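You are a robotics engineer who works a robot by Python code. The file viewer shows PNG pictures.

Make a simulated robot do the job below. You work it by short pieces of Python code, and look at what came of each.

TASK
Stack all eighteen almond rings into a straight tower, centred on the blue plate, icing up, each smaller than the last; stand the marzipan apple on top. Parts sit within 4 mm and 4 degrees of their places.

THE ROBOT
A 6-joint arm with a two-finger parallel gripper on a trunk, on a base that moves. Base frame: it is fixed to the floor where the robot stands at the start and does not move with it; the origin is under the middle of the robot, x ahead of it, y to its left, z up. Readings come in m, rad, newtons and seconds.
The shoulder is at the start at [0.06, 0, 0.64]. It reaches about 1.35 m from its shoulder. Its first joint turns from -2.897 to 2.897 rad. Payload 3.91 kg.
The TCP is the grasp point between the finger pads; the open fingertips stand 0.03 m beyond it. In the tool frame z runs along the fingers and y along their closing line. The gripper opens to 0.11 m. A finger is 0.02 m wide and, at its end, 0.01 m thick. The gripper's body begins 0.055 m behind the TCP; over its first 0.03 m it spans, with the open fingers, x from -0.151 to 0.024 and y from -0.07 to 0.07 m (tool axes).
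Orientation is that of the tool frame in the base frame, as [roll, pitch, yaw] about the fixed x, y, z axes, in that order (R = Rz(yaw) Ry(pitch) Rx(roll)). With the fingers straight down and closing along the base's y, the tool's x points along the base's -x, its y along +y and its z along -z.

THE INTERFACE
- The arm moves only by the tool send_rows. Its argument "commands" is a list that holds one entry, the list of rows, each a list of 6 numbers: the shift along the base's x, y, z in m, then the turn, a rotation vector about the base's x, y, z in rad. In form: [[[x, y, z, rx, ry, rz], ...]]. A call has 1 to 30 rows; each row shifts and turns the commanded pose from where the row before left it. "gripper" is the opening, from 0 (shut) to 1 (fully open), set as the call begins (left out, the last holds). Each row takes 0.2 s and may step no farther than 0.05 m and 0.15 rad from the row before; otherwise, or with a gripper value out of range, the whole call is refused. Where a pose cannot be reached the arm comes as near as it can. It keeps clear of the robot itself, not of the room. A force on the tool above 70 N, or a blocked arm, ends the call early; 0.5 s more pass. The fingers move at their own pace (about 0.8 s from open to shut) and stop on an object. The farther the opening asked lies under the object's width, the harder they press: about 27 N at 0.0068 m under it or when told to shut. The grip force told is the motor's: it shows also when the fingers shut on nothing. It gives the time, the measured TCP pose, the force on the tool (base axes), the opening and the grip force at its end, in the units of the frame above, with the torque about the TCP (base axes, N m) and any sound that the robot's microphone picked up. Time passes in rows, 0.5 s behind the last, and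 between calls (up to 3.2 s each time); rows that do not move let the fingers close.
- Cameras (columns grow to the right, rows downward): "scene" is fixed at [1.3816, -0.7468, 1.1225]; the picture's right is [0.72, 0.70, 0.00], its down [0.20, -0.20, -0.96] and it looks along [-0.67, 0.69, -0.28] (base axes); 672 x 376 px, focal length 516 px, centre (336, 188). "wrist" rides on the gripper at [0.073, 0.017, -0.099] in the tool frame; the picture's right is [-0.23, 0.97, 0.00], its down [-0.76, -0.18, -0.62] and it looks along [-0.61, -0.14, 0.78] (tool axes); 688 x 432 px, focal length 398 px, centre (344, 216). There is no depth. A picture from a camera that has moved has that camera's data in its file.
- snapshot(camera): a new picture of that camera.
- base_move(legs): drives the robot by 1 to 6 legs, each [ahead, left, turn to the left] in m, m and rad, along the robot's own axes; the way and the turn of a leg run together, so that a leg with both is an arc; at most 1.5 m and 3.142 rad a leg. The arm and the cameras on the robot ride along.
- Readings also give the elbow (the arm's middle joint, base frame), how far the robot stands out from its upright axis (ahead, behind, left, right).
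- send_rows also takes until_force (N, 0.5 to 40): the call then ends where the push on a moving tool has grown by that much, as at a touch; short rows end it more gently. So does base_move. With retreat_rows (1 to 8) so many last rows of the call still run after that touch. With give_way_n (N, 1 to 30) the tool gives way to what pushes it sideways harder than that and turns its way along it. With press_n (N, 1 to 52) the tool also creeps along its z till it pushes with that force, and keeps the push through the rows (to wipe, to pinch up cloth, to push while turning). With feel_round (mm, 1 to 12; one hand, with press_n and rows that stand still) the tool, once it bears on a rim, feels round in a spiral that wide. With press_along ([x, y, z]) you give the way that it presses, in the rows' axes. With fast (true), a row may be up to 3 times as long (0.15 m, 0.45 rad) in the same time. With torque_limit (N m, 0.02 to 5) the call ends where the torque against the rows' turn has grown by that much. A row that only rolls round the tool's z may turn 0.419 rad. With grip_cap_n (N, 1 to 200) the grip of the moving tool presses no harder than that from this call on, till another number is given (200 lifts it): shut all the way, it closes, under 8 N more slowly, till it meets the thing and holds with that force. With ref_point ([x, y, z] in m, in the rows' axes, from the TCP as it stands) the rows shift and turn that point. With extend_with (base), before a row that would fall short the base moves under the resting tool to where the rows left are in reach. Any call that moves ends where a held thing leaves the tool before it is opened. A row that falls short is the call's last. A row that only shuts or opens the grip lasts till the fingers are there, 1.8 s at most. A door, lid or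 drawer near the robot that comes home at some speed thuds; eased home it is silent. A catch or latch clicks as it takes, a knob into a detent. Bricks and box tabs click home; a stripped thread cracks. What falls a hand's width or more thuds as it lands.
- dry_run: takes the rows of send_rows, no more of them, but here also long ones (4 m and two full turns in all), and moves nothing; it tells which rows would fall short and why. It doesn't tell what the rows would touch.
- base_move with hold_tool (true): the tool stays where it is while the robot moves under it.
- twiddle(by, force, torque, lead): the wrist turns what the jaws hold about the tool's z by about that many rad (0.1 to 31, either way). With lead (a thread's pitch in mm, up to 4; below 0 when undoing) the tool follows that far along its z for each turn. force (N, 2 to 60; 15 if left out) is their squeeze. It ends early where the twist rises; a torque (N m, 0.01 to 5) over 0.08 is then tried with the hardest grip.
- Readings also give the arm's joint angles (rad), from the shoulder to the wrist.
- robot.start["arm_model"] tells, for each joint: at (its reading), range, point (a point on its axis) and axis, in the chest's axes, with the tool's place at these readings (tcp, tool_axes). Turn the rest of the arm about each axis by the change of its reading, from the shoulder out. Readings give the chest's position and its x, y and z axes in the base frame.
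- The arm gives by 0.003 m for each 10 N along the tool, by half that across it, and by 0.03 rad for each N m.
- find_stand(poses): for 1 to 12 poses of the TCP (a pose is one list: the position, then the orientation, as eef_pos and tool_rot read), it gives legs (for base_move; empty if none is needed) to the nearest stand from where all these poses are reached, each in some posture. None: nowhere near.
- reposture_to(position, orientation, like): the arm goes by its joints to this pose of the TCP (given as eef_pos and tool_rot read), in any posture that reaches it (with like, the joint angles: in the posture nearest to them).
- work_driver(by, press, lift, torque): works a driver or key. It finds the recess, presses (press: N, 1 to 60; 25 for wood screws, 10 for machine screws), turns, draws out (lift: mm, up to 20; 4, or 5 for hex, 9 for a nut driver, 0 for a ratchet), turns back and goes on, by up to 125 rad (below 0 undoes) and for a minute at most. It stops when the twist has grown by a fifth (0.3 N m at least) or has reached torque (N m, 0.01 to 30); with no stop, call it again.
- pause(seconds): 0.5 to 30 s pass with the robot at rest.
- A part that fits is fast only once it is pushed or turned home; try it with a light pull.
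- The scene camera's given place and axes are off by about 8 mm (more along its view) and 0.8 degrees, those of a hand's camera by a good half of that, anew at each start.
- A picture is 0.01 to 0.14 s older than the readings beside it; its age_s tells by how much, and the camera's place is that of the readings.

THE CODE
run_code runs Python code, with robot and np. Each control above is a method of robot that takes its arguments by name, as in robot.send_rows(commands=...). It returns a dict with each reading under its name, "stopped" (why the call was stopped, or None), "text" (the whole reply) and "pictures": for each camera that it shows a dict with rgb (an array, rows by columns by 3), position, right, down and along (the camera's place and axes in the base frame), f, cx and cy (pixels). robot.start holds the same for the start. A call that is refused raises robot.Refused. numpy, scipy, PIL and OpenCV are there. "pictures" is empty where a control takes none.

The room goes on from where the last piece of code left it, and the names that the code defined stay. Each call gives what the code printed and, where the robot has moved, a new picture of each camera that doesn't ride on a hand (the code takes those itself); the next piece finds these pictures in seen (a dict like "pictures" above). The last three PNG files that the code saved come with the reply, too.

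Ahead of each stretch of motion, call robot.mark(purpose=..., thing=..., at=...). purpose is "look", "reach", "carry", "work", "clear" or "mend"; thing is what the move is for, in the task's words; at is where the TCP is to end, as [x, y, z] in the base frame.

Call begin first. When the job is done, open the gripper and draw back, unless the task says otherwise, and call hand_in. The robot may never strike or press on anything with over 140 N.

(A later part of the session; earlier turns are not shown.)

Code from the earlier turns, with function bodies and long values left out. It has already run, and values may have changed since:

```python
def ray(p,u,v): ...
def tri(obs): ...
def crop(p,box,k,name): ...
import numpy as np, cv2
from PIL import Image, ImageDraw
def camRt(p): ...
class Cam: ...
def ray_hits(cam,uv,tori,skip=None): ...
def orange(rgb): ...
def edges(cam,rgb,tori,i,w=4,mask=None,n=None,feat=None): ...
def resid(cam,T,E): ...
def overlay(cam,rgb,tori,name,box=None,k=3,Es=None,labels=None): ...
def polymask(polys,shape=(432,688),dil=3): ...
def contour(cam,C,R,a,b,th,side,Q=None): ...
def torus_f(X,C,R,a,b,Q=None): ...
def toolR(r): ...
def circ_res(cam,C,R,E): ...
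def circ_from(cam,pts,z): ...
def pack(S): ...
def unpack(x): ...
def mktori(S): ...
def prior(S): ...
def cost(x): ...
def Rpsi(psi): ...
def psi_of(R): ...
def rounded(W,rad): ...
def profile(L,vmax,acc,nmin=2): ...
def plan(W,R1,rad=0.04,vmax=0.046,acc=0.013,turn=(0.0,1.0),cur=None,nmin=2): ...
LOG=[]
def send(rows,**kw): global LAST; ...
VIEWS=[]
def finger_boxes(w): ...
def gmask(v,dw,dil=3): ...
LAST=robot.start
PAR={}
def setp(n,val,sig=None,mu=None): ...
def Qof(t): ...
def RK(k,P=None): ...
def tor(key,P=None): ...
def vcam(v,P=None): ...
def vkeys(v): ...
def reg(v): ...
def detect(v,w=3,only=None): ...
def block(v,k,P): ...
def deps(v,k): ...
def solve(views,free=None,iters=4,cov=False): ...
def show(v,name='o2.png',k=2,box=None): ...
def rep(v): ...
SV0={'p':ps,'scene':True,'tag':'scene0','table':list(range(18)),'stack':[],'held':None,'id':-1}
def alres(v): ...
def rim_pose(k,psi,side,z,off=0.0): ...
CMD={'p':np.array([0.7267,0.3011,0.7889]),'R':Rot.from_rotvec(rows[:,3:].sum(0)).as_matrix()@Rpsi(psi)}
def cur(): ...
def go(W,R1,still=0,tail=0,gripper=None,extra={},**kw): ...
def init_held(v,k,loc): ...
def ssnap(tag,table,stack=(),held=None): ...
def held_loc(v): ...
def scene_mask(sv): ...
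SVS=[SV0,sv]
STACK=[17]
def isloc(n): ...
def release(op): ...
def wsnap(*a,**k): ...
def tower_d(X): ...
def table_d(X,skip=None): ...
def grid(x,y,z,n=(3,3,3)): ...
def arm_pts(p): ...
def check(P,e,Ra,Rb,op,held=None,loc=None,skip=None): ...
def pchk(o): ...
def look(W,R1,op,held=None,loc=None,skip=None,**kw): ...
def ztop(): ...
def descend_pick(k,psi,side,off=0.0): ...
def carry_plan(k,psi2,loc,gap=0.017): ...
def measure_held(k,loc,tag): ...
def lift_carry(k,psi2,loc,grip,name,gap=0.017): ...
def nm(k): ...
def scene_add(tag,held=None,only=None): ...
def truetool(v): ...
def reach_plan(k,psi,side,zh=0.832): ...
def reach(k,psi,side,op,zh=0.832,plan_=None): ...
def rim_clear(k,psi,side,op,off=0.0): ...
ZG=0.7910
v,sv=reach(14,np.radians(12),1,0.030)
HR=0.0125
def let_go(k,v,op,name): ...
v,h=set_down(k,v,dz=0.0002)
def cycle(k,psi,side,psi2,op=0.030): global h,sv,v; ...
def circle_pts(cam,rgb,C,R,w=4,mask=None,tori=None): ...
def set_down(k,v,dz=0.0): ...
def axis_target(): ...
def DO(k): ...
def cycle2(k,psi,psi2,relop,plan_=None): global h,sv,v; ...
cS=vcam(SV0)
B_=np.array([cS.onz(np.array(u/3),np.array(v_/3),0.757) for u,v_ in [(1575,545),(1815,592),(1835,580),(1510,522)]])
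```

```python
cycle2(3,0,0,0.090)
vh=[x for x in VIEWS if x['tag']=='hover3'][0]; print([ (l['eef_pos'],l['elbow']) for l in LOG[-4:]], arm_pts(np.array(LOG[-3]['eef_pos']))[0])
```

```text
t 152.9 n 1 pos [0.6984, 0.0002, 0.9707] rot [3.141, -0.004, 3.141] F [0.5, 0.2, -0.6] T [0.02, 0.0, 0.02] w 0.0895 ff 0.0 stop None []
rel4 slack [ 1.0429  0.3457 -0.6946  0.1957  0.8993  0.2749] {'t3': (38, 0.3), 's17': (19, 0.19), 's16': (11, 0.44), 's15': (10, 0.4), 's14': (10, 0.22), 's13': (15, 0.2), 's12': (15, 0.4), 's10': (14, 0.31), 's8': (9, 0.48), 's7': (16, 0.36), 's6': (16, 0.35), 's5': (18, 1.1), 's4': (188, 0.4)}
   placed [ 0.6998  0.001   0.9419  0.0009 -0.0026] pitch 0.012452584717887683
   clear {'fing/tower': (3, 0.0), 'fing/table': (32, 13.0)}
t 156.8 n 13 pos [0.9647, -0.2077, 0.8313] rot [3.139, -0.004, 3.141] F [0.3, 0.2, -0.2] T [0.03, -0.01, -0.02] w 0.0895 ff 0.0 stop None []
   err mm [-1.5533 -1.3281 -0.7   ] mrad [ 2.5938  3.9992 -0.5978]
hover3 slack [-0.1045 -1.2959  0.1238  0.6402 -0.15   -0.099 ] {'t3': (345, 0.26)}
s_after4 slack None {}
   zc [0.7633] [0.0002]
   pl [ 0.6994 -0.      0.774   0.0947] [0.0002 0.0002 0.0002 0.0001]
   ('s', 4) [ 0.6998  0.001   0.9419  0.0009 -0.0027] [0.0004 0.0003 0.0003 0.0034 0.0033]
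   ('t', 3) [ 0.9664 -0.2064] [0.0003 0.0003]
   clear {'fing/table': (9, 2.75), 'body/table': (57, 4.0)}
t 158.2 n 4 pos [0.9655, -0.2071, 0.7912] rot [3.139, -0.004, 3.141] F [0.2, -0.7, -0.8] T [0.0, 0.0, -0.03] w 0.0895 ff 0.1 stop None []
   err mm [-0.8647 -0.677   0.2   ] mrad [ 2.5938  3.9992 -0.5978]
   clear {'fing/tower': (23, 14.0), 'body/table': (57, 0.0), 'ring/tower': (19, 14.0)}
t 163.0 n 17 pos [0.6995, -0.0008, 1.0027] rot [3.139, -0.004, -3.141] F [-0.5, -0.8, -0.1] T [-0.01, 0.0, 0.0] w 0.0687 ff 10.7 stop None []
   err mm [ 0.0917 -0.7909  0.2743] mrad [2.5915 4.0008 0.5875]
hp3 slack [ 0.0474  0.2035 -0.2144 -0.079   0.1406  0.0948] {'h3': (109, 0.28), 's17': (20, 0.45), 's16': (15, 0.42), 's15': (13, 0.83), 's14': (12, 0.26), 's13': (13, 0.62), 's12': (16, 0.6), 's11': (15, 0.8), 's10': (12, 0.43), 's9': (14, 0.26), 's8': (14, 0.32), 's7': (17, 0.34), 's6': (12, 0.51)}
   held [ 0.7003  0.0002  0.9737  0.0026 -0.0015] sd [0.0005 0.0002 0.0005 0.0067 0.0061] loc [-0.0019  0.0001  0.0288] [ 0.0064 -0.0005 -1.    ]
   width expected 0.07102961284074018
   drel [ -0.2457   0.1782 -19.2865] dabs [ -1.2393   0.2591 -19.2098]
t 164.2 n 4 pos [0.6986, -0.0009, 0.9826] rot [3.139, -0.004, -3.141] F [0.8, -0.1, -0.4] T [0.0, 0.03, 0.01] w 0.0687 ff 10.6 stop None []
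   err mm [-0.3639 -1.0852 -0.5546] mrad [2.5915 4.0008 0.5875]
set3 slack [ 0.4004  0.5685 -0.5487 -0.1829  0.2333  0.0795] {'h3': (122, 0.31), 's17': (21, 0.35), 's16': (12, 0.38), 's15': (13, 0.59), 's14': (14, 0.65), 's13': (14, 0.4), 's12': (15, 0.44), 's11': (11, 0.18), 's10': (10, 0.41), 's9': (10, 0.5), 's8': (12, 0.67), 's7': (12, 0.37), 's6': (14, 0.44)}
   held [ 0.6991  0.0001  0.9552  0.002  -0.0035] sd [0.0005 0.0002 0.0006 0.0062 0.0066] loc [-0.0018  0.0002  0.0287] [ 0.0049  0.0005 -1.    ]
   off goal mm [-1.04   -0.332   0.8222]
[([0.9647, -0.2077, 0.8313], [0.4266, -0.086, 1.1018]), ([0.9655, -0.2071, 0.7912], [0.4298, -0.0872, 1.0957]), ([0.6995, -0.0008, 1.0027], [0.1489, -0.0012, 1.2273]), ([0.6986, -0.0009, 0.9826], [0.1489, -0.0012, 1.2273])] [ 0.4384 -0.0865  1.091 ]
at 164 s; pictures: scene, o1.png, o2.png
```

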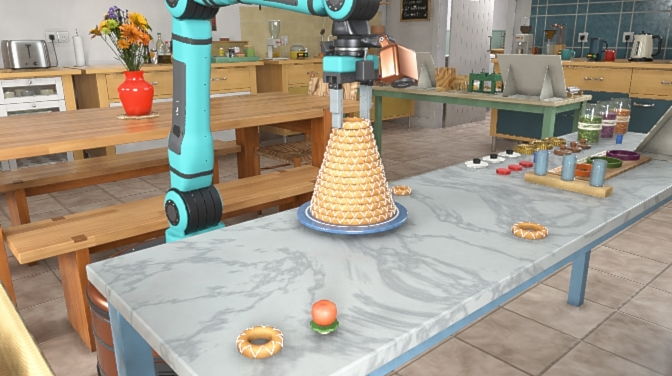

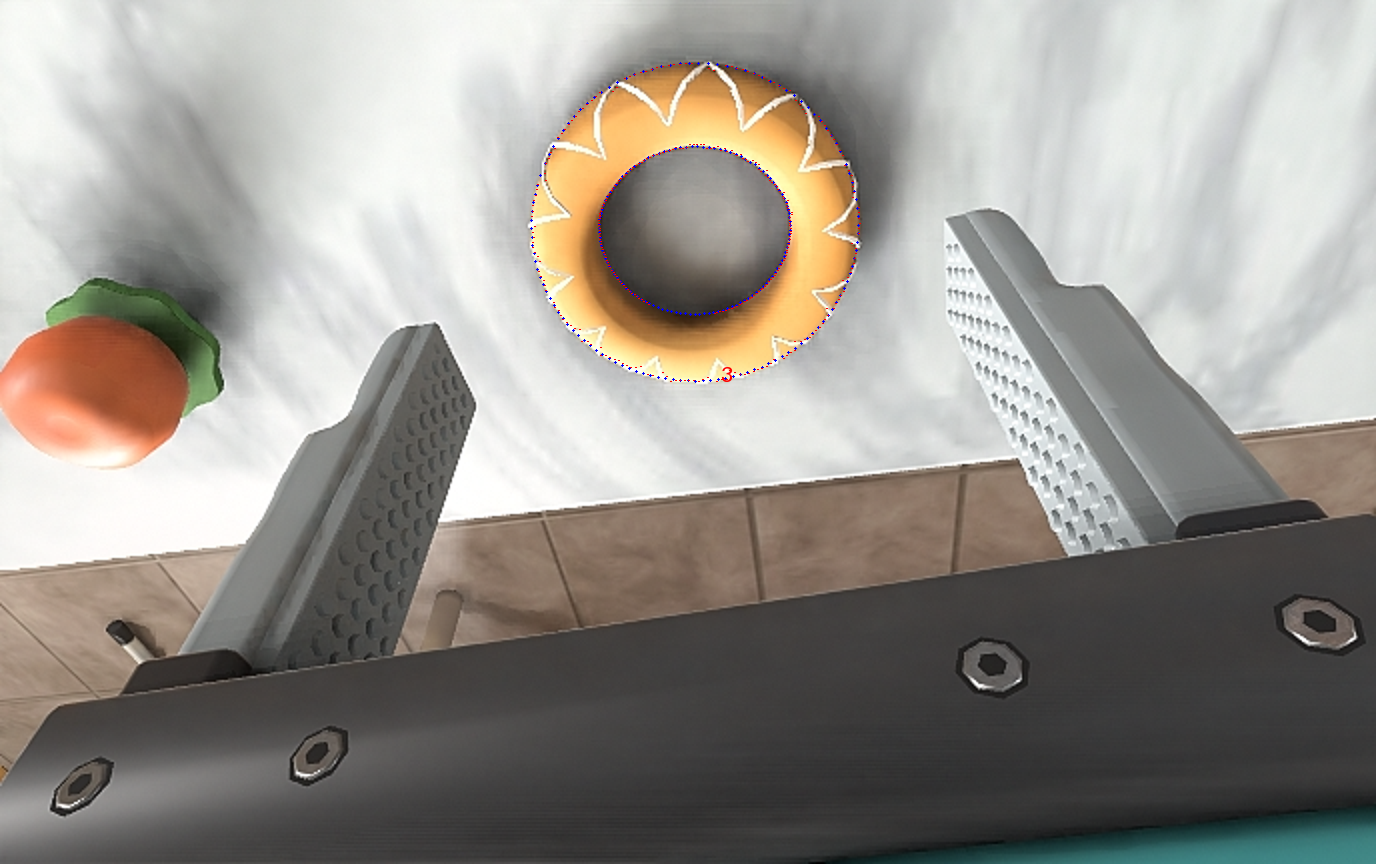

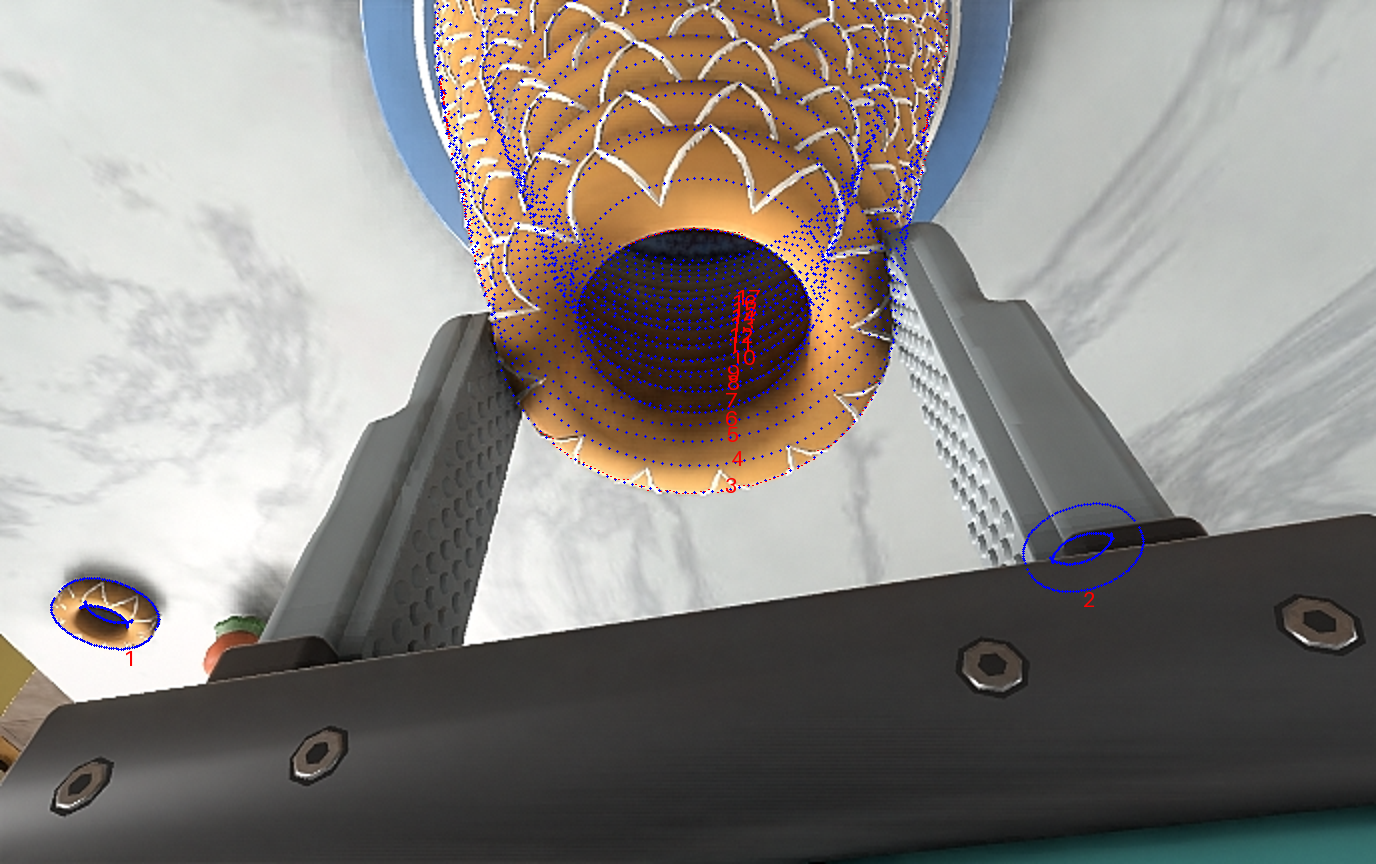

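```python
ims=[]
for tag,vt in (('s_after9','hover8'),('s_after4','hover3')):
    s_=[x for x in SVS if x['tag']==tag][0]; p_=np.array([x for x in VIEWS if x['tag']==vt][0]['r']['eef_pos'])
    im=Image.fromarray(s_['p']['rgb']).resize((1344,752),Image.BICUBIC); d=ImageDraw.Draw(im); c=vcam(s_)
    for dz,col in((0,(255,0,0)),(-0.055,(0,0,255))):
        for x,y in (c.proj(arm_pts(p_)+[0,0,dz])+.5)*2: d.ellipse([x-2,y-2,x+2,y+2],fill=col)
    ims.append(im.crop((300,0,1200,600)))
o=Image.new('RGB',(1800,600));o.paste(ims[0],(0,0));o.paste(ims[1],(900,0));o.save('arm.png')
setp(('s',3),[0.6993,0,0.9544,0,0],0.002);STACK.append(3)
W,R1,kw=reach_plan(2,0,0); o,n=look(W,R1,0.082,**kw); print(o['arm/tower'].min(),o['body/tower'].min(),W)
STACK.pop()
rows,P,e=plan(W+[np.r_[PAR[('t',2)],ZG]],R1,cur=cur(),rad=0.02); print(robot.dry_run(commands=[rows.tolist()])['text'])
```

```text
clear {'fing/tower': (4, 0.0), 'fing/table': (32, 13.0)}
0.06597067931064218 0.07695457555480689 [array([0.699 , 0.0002, 1.0232]), array([0.7819, 0.0449, 1.0232]), array([1.0045, 0.165 , 0.872 ]), array([1.0045, 0.165 , 0.832 ])]
every row is in reach
at 164 s; pictures: scene, arm.png
```

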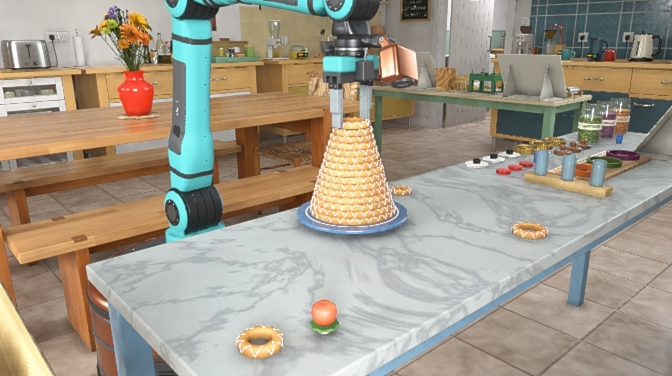

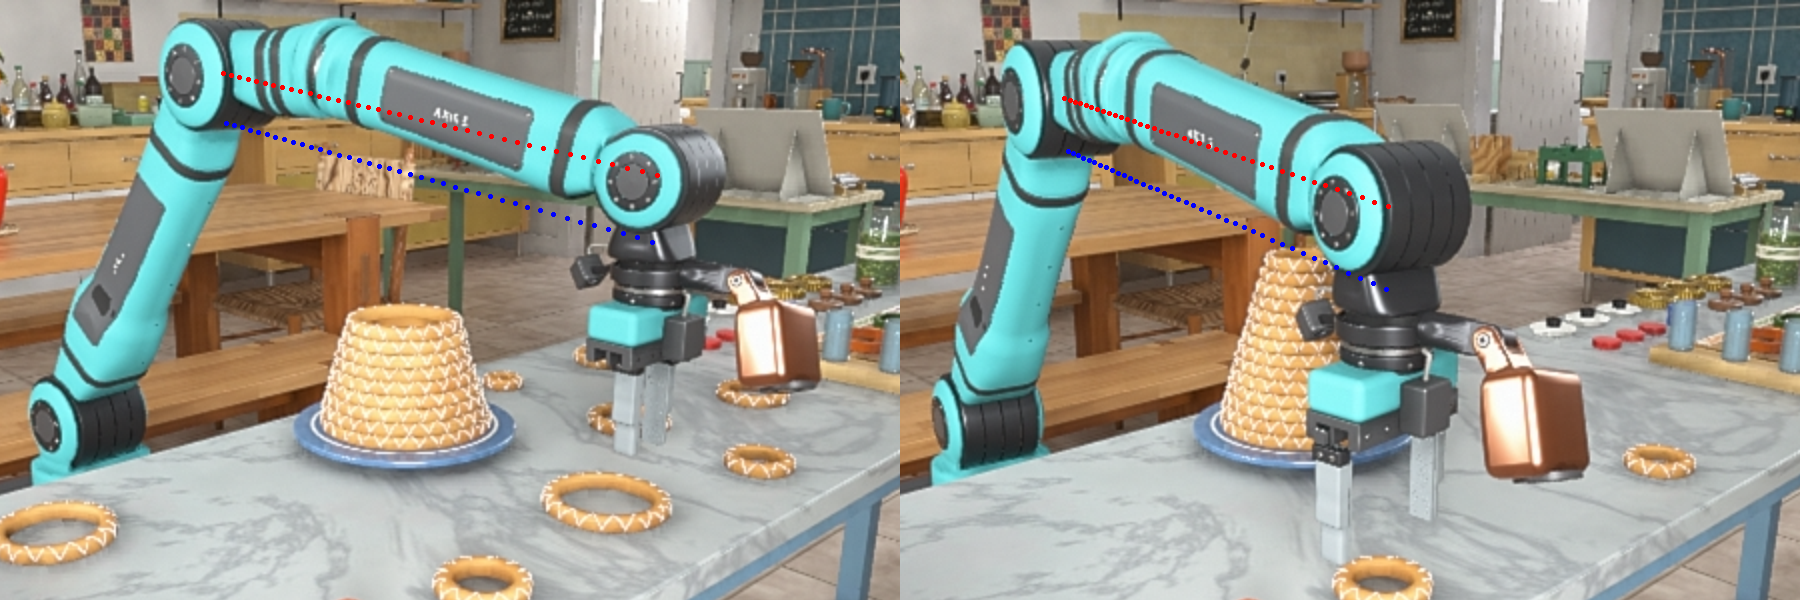

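```python
def cycle2(k,psi,psi2,relop,plan_=None):
    global v,h,sv
    kp=k+1; op=min(0.11,DO(k)+0.018)
    v=let_go(kp,v,relop,nm(kp))
    assert np.linalg.norm(PAR[('s',kp)][:2]-PAR['pl'][:2])<0.0025
    psi=np.radians(psi)
    v,sv=reach(k,psi,0,op,plan_=plan_() if plan_ else None); show(v,'o1.png')
    assert ('t',k) in v['E'] and len(v['E'][('t',k)])>80 and np.median(abs(block(v,('t',k),PAR)))<0.5
    descend_pick(k,psi,0)
    assert LAST['stopped'] is None and LAST['force'][2]<3
    loc=np.array([-0.0015,0,0.0283])
    v,h=lift_carry(k,np.radians(psi2),loc,DO(k)-0.006,nm(k),gap=0.020)
    print('   width expected',DO(k))
    assert abs(LAST['gripper_width']-DO(k))<0.004 and LAST['finger_force']>5
    v,h=set_down(k,v,dz=-0.0003); show(v)
cycle2(2,0,10,0.082)
```

```text
t 165.1 n 1 pos [0.6982, -0.001, 0.9824] rot [3.139, -0.006, 3.141] F [-0.4, 0.0, -0.8] T [-0.02, 0.0, -0.01] w 0.0822 ff 0.0 stop None []
rel3 slack [ 0.4072  0.2534 -0.0073  0.0437  0.1411  0.0009] {'s17': (20, 0.48), 's16': (13, 0.36), 's15': (15, 0.5), 's14': (13, 0.62), 's13': (14, 0.45), 's12': (16, 0.29), 's11': (16, 0.19), 's10': (11, 0.51), 's9': (11, 0.58), 's8': (10, 0.69), 's7': (12, 0.39), 's6': (13, 0.33), 's5': (10, 0.53), 's3': (153, 0.25)}
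   placed [ 0.6987  0.      0.9546 -0.0006 -0.0031] pitch 0.01271410331033962
   clear {'fing/tower': (4, 0.0), 'fing/table': (32, 13.0)}
t 168.2 n 13 pos [1.0024, 0.1656, 0.833] rot [3.141, -0.006, -3.141] F [-0.8, -0.1, 0.1] T [0.04, -0.01, -0.01] w 0.0822 ff 0.0 stop None []
   err mm [-2.1363  0.6042  1.    ] mrad [0.5909 6.0002 0.5909]
hover2 slack [ 0.6365  0.7776  0.1011 -0.3596  0.2579  0.0368] {'t2': (283, 0.19)}
s_after3 slack None {'s17': (61, 0.11), 'pl': (52, 0.02)}
   zc [0.7633] [0.0002]
   pl [ 0.6994 -0.      0.774   0.0947] [0.0002 0.0002 0.0002 0.    ]
   ('s', 3) [ 0.6987  0.      0.9546 -0.0006 -0.0031] [0.0005 0.0003 0.0004 0.0036 0.0034]
   ('t', 2) [1.0044 0.1649] [0.0003 0.0003]
   clear {'fing/table': (9, 2.75), 'arm/tower': (51, 4.0)}
t 169.6 n 4 pos [1.0046, 0.166, 0.7918] rot [3.141, -0.006, -3.141] F [-0.6, 0.3, 0.4] T [-0.02, -0.01, 0.01] w 0.0822 ff 0.1 stop None []
   err mm [0.2068 1.0802 0.8   ] mrad [0.5909 6.0002 0.5909]
   clear {'fing/tower': (23, 14.0), 'ring/tower': (19, 14.0), 'arm/tower': (51, 0.0)}
t 173.8 n 17 pos [0.6965, -0.0003, 1.0161] rot [-3.142, 0.0, -2.97] F [-1.2, -0.7, -0.1] T [0.0, 0.0, -0.02] w 0.0639 ff 26.8 stop None []
   err mm [-1.4144 -0.0192  0.6747] mrad [ 0.4013  0.0701 -2.9403]
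hp2 slack [ 0.1251 -0.0061  0.0888 -0.0652  0.1464  0.0826] {'h2': (97, 0.18), 's17': (19, 0.26), 's16': (15, 0.55), 's15': (12, 0.54), 's14': (12, 0.24), 's13': (11, 0.27), 's12': (13, 0.31), 's11': (10, 0.59), 's9': (12, 0.91), 's8': (9, 0.64), 's7': (16, 0.59), 's6': (15, 0.44), 's5': (8, 0.16), 's3': (8, 0.36)}
   held [ 0.6994 -0.0006  0.9886  0.0023 -0.0007] sd [0.0006 0.0002 0.0006 0.0074 0.0077] loc [-0.0025 -0.0002  0.0275] [-0.0002 -0.0008 -1.    ]
   width expected 0.0635130608117394
   drel [  0.4604   0.7961 -21.7565] dabs [ -0.5801   0.2112 -21.0806]
t 175.0 n 4 pos [0.6978, -0.0002, 0.9944] rot [-3.142, 0.0, -2.97] F [0.4, 0.4, 0.7] T [0.01, 0.01, 0.03] w 0.0639 ff 26.3 stop None []
   err mm [-0.3667 -0.5983  0.596 ] mrad [ 0.4013  0.0701 -2.9403]
set2 slack [-1.1308 -0.0022  0.2496 -0.0692 -0.4962 -0.0883] {'h2': (78, 0.19), 's17': (20, 0.52), 's16': (12, 0.55), 's15': (11, 0.39), 's14': (10, 0.27), 's13': (12, 0.33), 's12': (17, 0.43), 's11': (14, 0.64), 's10': (11, 0.25), 's9': (12, 0.63), 's8': (10, 0.46), 's7': (12, 0.83), 's6': (15, 0.42)}
   held [ 0.6997 -0.0005  0.9668  0.0005  0.    ] sd [0.0011 0.0002 0.001  0.0078 0.0079] loc [-0.0028 -0.0002  0.0278] [ 0.0001 -0.0006 -1.    ]
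   off goal mm [-0.1238 -0.6748  0.02  ]
at 175 s; pictures: scene, o1.png, o2.png
```

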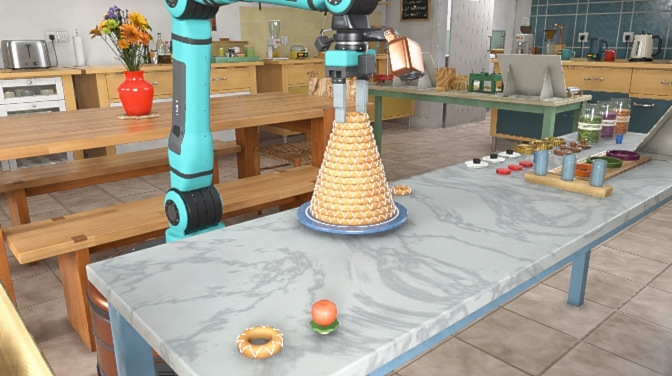

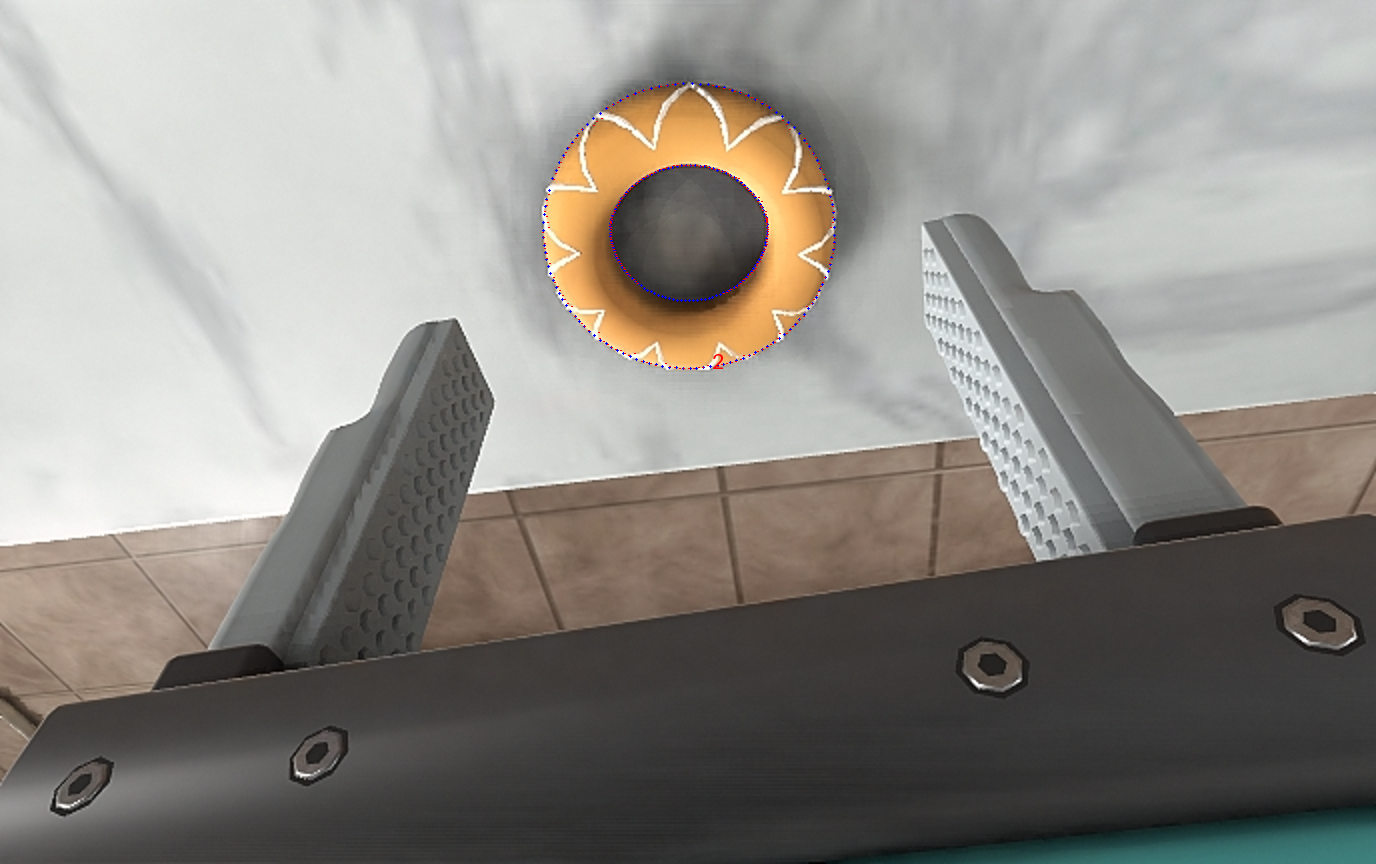

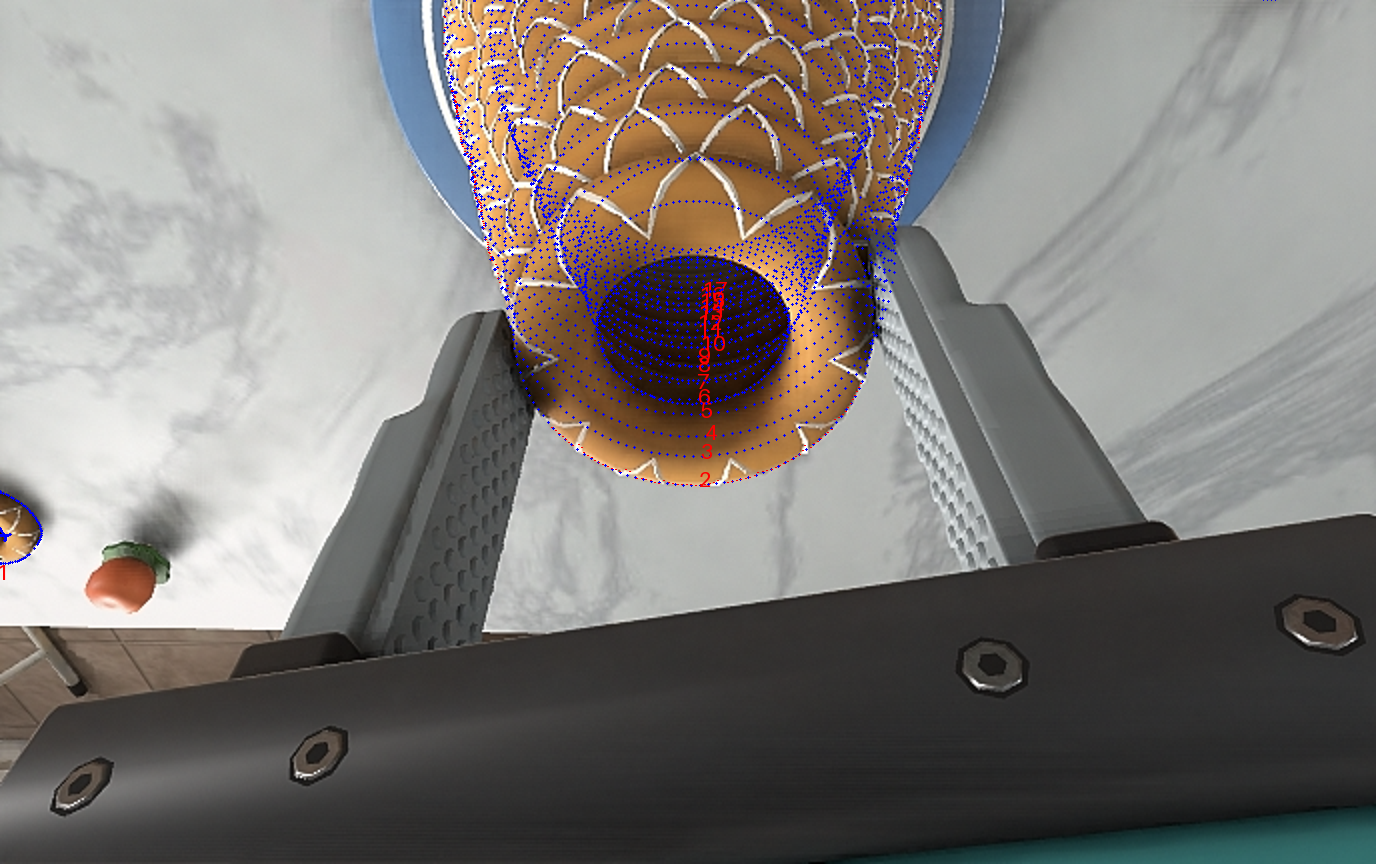

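```python
src=open('vis.py').read()
e_=src[src.index('def edges'):src.index('def resid')].replace('/1.5,60,400','/2.0,60,900')
e_=e_.replace("""        ok[ok]&=~ray_hits(cam,(uv+nn*1.0)[ok],tori)
        ok[ok]&=~ray_hits(cam,(uv+nn*3.0)[ok],tori)
""","""        top=C[2]>0.85 and C[2]>=max(t[0][2] for t in tori)
        inner=(np.cos(ph)<0)&(np.sin(ph)>0)&top
        for m_,tt in ((inner,[T]),(~inner,tori)):
            for o_ in (1.0,3.0):
                q_=ok&m_
                if q_.any(): ok[q_]=~ray_hits(cam,(uv+nn*o_)[q_],tt)
""")
exec(e_)
detect(v,3); sd=solve([v],free=isloc,iters=3); rep(v); print(PAR[('h',2,v['id'])],sd[('h',2,v['id'])],held_loc(v))
# average all scene pictures in which the apple is free
A=np.mean([x['p']['rgb'].astype(float) for x in SVS if x['tag'] in('scene0','s_hp17','s17','s_hp16','s_after15','s_after14','s_after11','s_after7','s_after6','s_after5','s_after3')],0)
im=Image.fromarray(A.astype(np.uint8)).crop((300,292,348,344)).resize((48*18,52*18),Image.BICUBIC)
vh=[x for x in VIEWS if x['tag']=='hover3'][0]
im2=Image.fromarray(vh['p']['rgb']).crop((0,125,130,255)).resize((936,936),Image.BICUBIC)
o=Image.new('RGB',(864+936,936));o.paste(im,(0,0));o.paste(im2,(864,0));o.save('ap.png')
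```

```text
set2 slack [-1.147   0.0138  0.259   0.011  -0.4641 -0.0575] {'h2': (159, 0.19), 's17': (20, 0.5), 's16': (12, 0.5), 's15': (11, 0.33), 's14': (10, 0.27), 's13': (12, 0.3), 's12': (16, 0.44), 's11': (14, 0.66), 's10': (11, 0.24), 's9': (12, 0.61), 's8': (10, 0.42), 's7': (13, 0.84), 's6': (15, 0.39)}
[ 0.6986 -0.0004  0.9679 -0.002  -0.0047] [0.0005 0.0002 0.0005 0.0053 0.006 ] (array([-0.0017,  0.0001,  0.0267]), array([ 0.0044,  0.0027, -1.    ]))
at 175 s; pictures: ap.png
```

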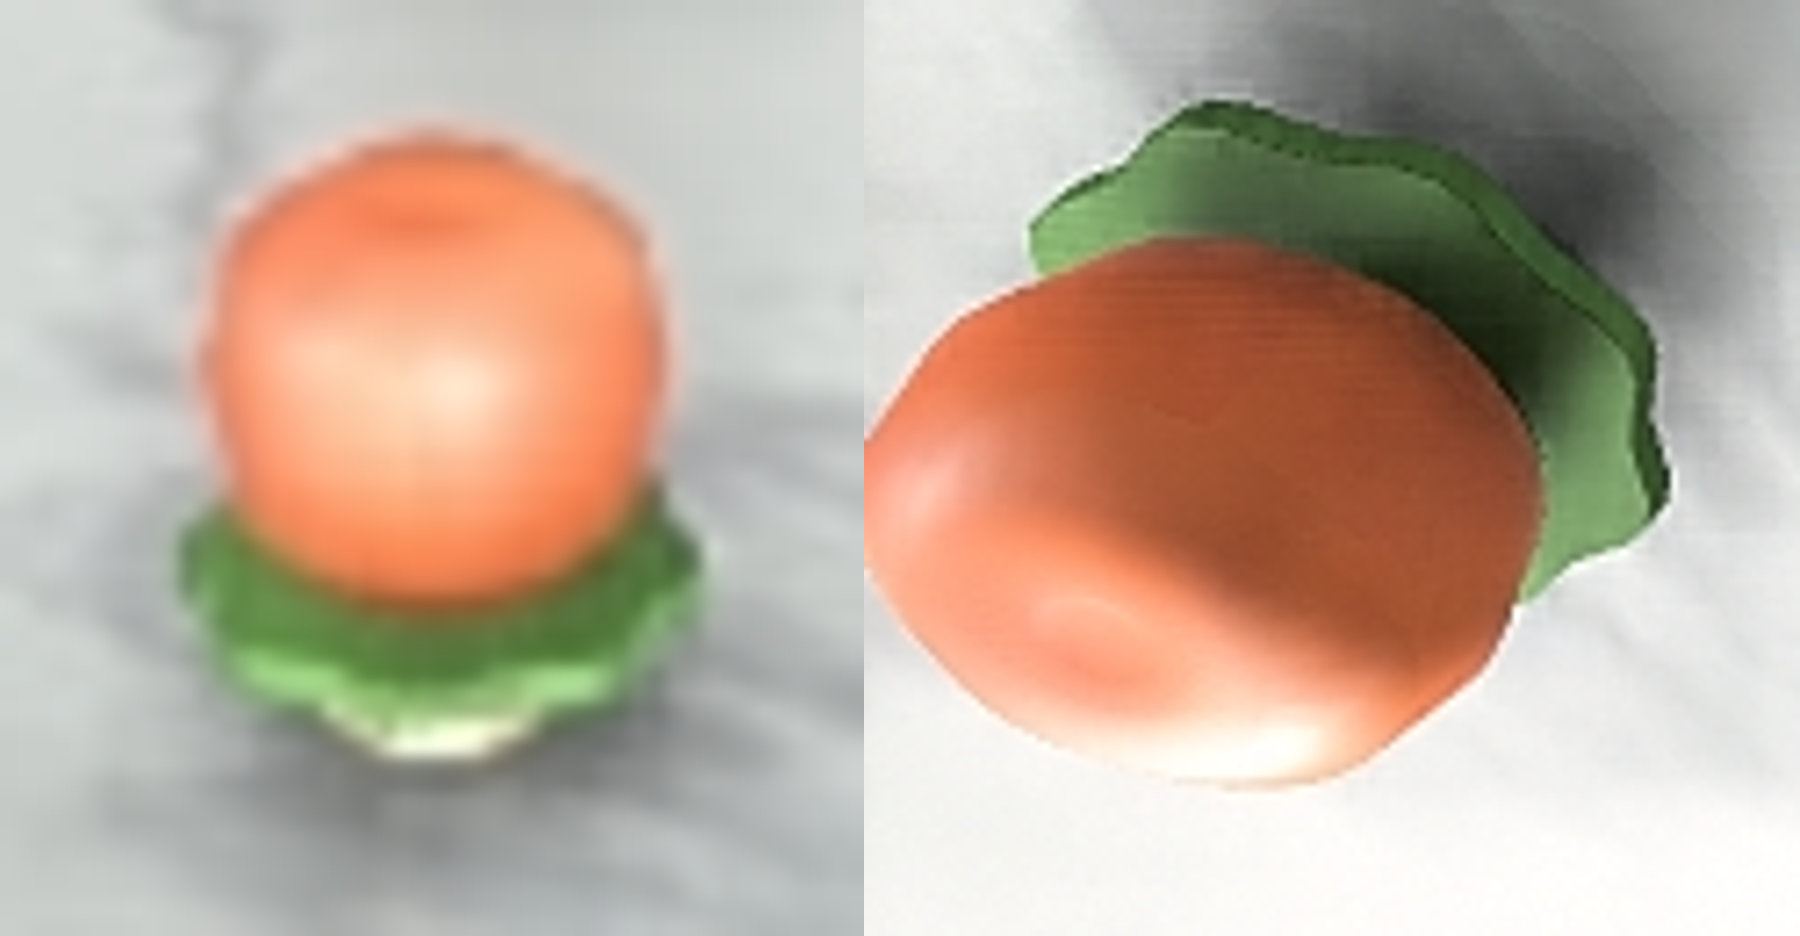

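```python
cycle2(1,25,12,0.075)
```

```text
t 175.7 n 1 pos [0.6989, -0.0005, 0.9941] rot [3.141, -0.001, -2.966] F [0.1, 0.7, 0.0] T [0.01, 0.03, 0.0] w 0.0748 ff 0.0 stop None []
rel2 slack [-0.3786  0.4438 -0.4847 -0.1116  0.4352  0.4498] {'s17': (18, 0.36), 's16': (15, 0.29), 's15': (12, 0.53), 's14': (11, 0.49), 's13': (11, 0.33), 's12': (16, 0.38), 's11': (15, 0.51), 's10': (12, 0.26), 's9': (14, 0.66), 's8': (10, 0.35), 's7': (13, 0.8), 's6': (15, 0.26), 's5': (8, 1.11), 's3': (9, 0.1), 's2': (189, 0.26), 'pl': (15, 0.17)}
   placed [ 0.6998 -0.0005  0.9667 -0.0002 -0.0017] pitch 0.012114642717780733
   clear {'fing/tower': (2, 0.0), 'fing/table': (32, 16.0)}
t 179.9 n 16 pos [0.9298, -0.4178, 0.8297] rot [3.134, 0.0, -2.705] F [1.3, -1.2, 0.4] T [-0.01, -0.02, -0.04] w 0.0748 ff 0.1 stop None []
   err mm [ 0.675  -1.2907 -2.3   ] mrad [6.8809 3.2097 0.2603]
hover1 slack [ 0.2324 -0.2381  0.3919  0.1551  0.0794  0.0031] {'t1': (251, 0.22)}
s_after2 slack None {}
   zc [0.7633] [0.0002]
   pl [ 0.6993 -0.      0.774   0.0947] [0.0002 0.0002 0.0002 0.    ]
   ('s', 2) [ 0.6998 -0.0005  0.9668 -0.0002 -0.0017] [0.0005 0.0002 0.0004 0.0034 0.0035]
   ('t', 1) [ 0.9291 -0.4166] [0.0004 0.0004]
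   clear {'fing/table': (9, 2.75), 'body/table': (31, 4.0)}
t 181.2 n 4 pos [0.9291, -0.4164, 0.791] rot [3.135, 0.0, -2.707] F [0.2, -0.6, 0.6] T [0.01, 0.01, 0.01] w 0.0748 ff 0.1 stop None []
   err mm [0.0026 0.231  0.    ] mrad [ 5.9774  2.781  -1.7397]
   clear {'fing/tower': (23, 16.0), 'fing/table': (34, 0.0), 'body/table': (31, 0.0), 'ring/tower': (19, 16.0), 'ring/table': (21, 3.25)}
t 186.4 n 19 pos [0.6979, -0.0004, 1.0278] rot [3.14, -0.003, -2.932] F [-0.2, 0.7, -0.5] T [-0.03, 0.01, 0.0] w 0.0549 ff 16.1 stop None []
   err mm [ 0.0181 -0.0598  0.2387] mrad [0.9339 3.2656 0.1508]
hp1 slack [ 0.361   0.0437 -0.112  -0.0176  0.1044 -0.0188] {'h1': (97, 0.22), 's17': (23, 0.33), 's16': (16, 0.65), 's15': (10, 0.73), 's14': (10, 0.36), 's13': (8, 0.29), 's12': (11, 0.21), 's11': (9, 0.21), 's9': (11, 0.46), 's8': (8, 0.3), 's7': (14, 0.42), 's6': (16, 0.43), 's5': (9, 0.39), 's10': (8, 0.79)}
   held [ 0.6995  0.0001  1.001  -0.002  -0.0034] sd [0.0006 0.0002 0.0006 0.0069 0.0069] loc [-0.0017 -0.      0.0265] [ 0.0024  0.005  -1.    ]
   width expected 0.056016314992157715
   drel [  0.5645  -0.0084 -22.0854] dabs [  0.477    0.0559 -22.1293]
t 187.6 n 4 pos [0.6972, -0.0007, 1.0053] rot [3.14, -0.004, -2.932] F [0.4, 0.3, 0.4] T [0.03, -0.02, 0.01] w 0.0549 ff 16.1 stop None []
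   err mm [-1.2289 -0.3642 -0.1671] mrad [0.7259 4.2438 0.15  ]
set1 slack [ 0.1275 -0.2894  0.3465  0.1283  0.3311  0.2315] {'h1': (128, 0.23), 's17': (22, 0.33), 's16': (16, 0.74), 's15': (14, 0.55), 's14': (12, 0.51), 's13': (11, 0.74), 's12': (15, 0.65), 's11': (13, 1.06), 's10': (12, 0.16), 's9': (13, 1.12), 's8': (9, 0.62), 's7': (14, 1.02), 's6': (14, 0.94)}
   held [ 0.6986 -0.0007  0.9808 -0.0015 -0.0016] sd [0.0006 0.0002 0.0006 0.0061 0.0067] loc [-0.0015 -0.      0.0262] [ 0.0017  0.0049 -1.    ]
   off goal mm [-1.4524 -0.8066  1.8691]
at 188 s; pictures: scene, o1.png, o2.png
```

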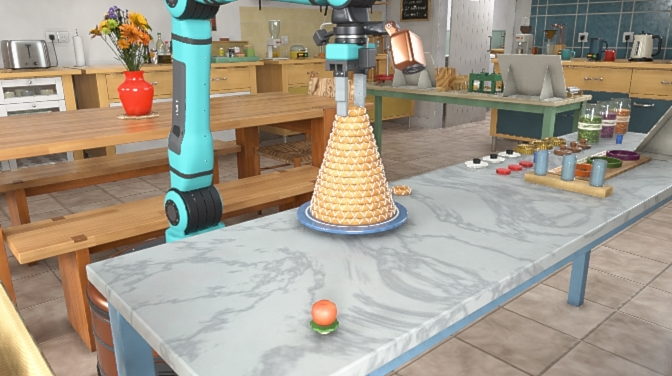

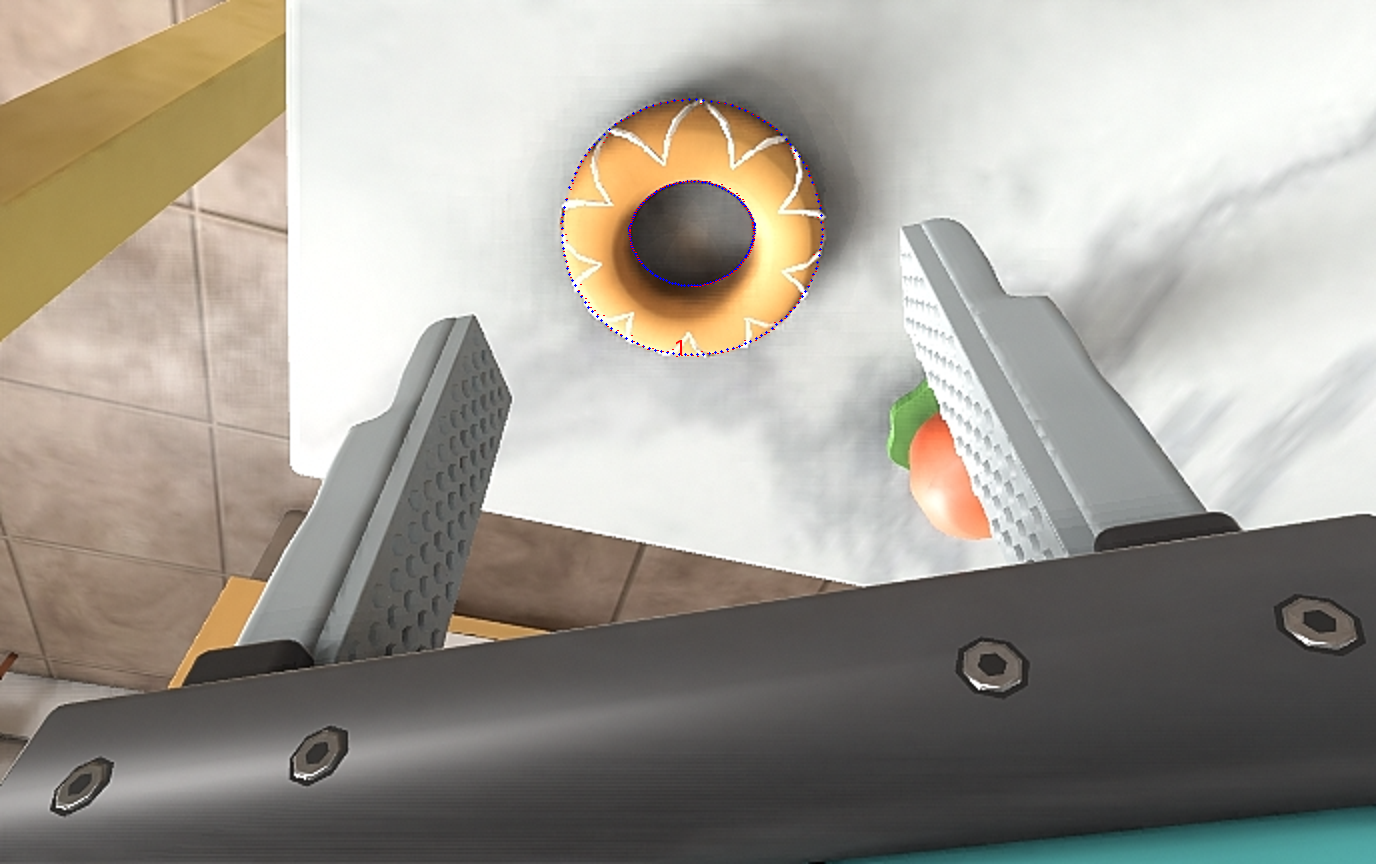

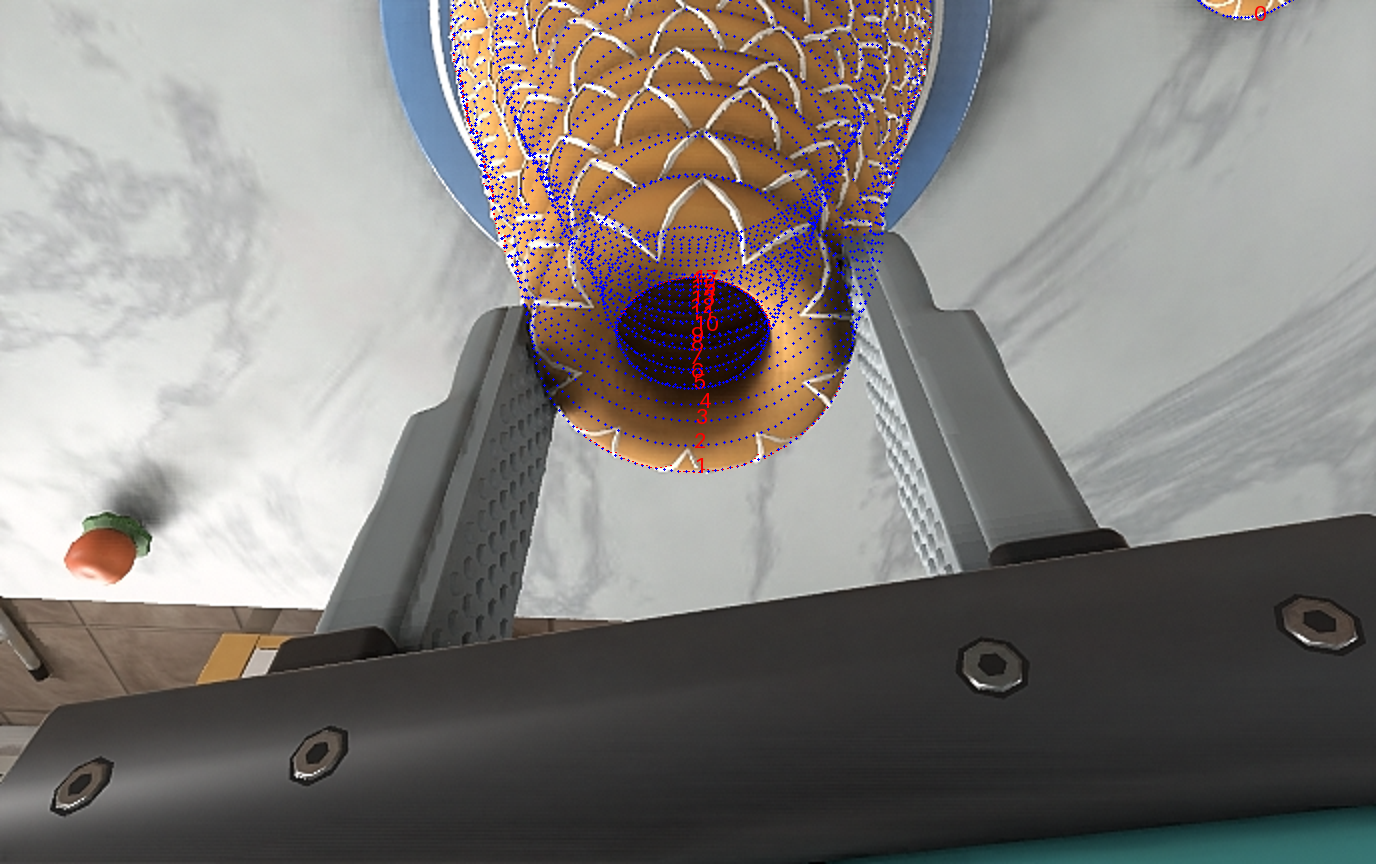

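```python
def plan0():
    p0=CMD['p'];hv=np.r_[PAR[('t',0)],0.832];zt=p0[2]+0.04;u=(hv-p0)[:2];u/=np.linalg.norm(u)
    W=[p0+[0,0,0.04],np.r_[p0[:2]+u*0.15,zt],hv+[0,0,0.08],hv]
    return W,Rpsi(np.radians(10)),dict(rad=[(0.022,0.04),0.07,(0.07,0.06)],turn=(0.1,0.9))
_cp=carry_plan
def carry_plan(k,psi2,loc,gap=0.017):
    if k!=0: return _cp(k,psi2,loc,gap)
    R1=Rpsi(psi2); hp=np.r_[PAR['pl'][:2],ztop()+HR+gap]-R1@loc; p0=CMD['p']; zt=hp[2]+0.018; u=(p0-hp)[:2];u/=np.linalg.norm(u)
    W=[p0+[0,0,0.10],np.r_[hp[:2]+u*0.14,zt],np.r_[hp[:2],zt],hp]
    return W,R1,dict(rad=[(0.06,0.07),0.07,(0.06,0.018)],turn=(0.1,0.92))
cycle2(0,10,5,0.067,plan_=plan0)
```

```text
t 188.2 n 1 pos [0.6968, -0.0008, 1.005] rot [3.14, -0.004, -2.932] F [0.8, 0.5, 0.5] T [0.0, -0.01, 0.0] w 0.067 ff 0.0 stop None []
rel1 slack [ 0.0507 -0.6688  1.2698  0.1367  0.1733  0.4701] {'s17': (21, 0.68), 's16': (16, 0.53), 's15': (13, 0.68), 's14': (12, 0.51), 's13': (12, 0.41), 's12': (13, 0.68), 's11': (11, 0.61), 's10': (10, 0.33), 's9': (10, 0.79), 's8': (8, 1.11), 's7': (15, 0.52), 's6': (15, 0.42), 's1': (148, 0.24), 't0': (8, 0.48), 's3': (8, 0.26), 'pl': (16, 0.17)}
   placed [ 0.6984 -0.0006  0.9796  0.0002 -0.0017] pitch 0.012883051102361986
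   clear {'fing/tower': (2, 0.0), 'fing/table': (32, 12.0)}
t 191.5 n 12 pos [0.664, 0.2135, 0.8308] rot [-3.141, -0.002, -2.966] F [-0.2, 0.6, 1.0] T [0.0, 0.01, 0.02] w 0.067 ff 0.1 stop None []
   err mm [-1.5268  1.1494 -1.2   ] mrad [-0.9319  1.8662  1.0603]
hover0 slack [ 0.4616 -0.021   0.7419 -0.164   0.3033  0.5048] {'t0': (186, 0.19), 'pl': (76, 0.2)}
s_after1 slack None {'s17': (61, 0.11), 'pl': (52, 0.04)}
   zc [0.7633] [0.0002]
   pl [ 0.6994 -0.0001  0.774   0.0947] [0.0002 0.0002 0.0002 0.    ]
   ('s', 1) [ 0.6985 -0.0006  0.9796  0.0002 -0.0017] [0.0004 0.0002 0.0004 0.0036 0.0037]
   ('t', 0) [0.6655 0.2123] [0.0002 0.0002]
   clear {'fing/tower': (48, 4.0), 'fing/table': (9, 2.75)}
t 192.8 n 4 pos [0.6655, 0.2118, 0.7917] rot [-3.141, -0.002, -2.966] F [0.3, -0.3, 0.0] T [-0.02, 0.03, -0.01] w 0.067 ff 0.1 stop None []
   err mm [-0.0122 -0.5037  0.7   ] mrad [-0.9319  1.8662  1.0603]
   clear {'fing/tower': (23, 13.0), 'ring/tower': (19, 13.0)}
t 197.1 n 16 pos [0.6958, -0.0002, 1.0399] rot [-3.141, -0.002, -3.054] F [0.0, 0.2, 0.4] T [0.02, 0.01, 0.0] w 0.0469 ff 15.9 stop None []
   err mm [-2.0887 -0.0029 -0.5239] mrad [-0.765   1.9406  0.3268]
hp0 slack [-0.6628  0.5689  0.0314 -0.4557 -0.3018 -0.0563] {'h0': (75, 0.13), 's17': (25, 0.4), 's16': (15, 0.7), 's15': (14, 0.83), 's14': (12, 0.52), 's13': (8, 0.72), 's12': (13, 0.56), 's11': (10, 1.03), 's10': (11, 0.12), 's9': (18, 0.68), 's8': (12, 0.61), 's7': (15, 0.37), 's6': (14, 0.29), 's4': (8, 0.35)}
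   held [ 0.698  -0.0018  1.0131 -0.0009 -0.0013] sd [0.0006 0.0002 0.0007 0.0073 0.0072] loc [-0.0016 -0.      0.0271] [ 0.0005  0.0022 -1.    ]
   width expected 0.04852288624173959
   drel [  1.8375   1.8043 -21.2797] dabs [  0.3359   0.0988 -21.5422]
t 198.3 n 4 pos [0.6996, 0.002, 1.0192] rot [-3.141, -0.002, -3.054] F [-0.4, -0.2, 0.1] T [0.01, 0.0, -0.01] w 0.0469 ff 15.4 stop None []
   err mm [0.1742 0.7339 0.1083] mrad [-0.765   1.9406  0.3268]
set0 slack [-0.7292  0.168  -0.0367 -0.1239 -0.1718  0.0571] {'h0': (112, 0.16), 's17': (22, 0.43), 's16': (10, 0.37), 's15': (9, 0.54), 's14': (10, 0.38), 's13': (8, 0.33), 's12': (14, 0.41), 's11': (13, 0.49), 's10': (11, 0.32), 's9': (16, 0.24), 's8': (12, 0.18), 's7': (17, 0.48), 's6': (15, 0.2)}
   held [ 0.7001  0.0013  0.9926 -0.0006 -0.0002] sd [0.0006 0.0002 0.0006 0.0067 0.0072] loc [-0.0014  0.      0.0268] [-0.0009  0.0011 -1.    ]
   off goal mm [0.2679 1.3011 0.7718]
at 198 s; pictures: scene, o1.png, o2.png
```

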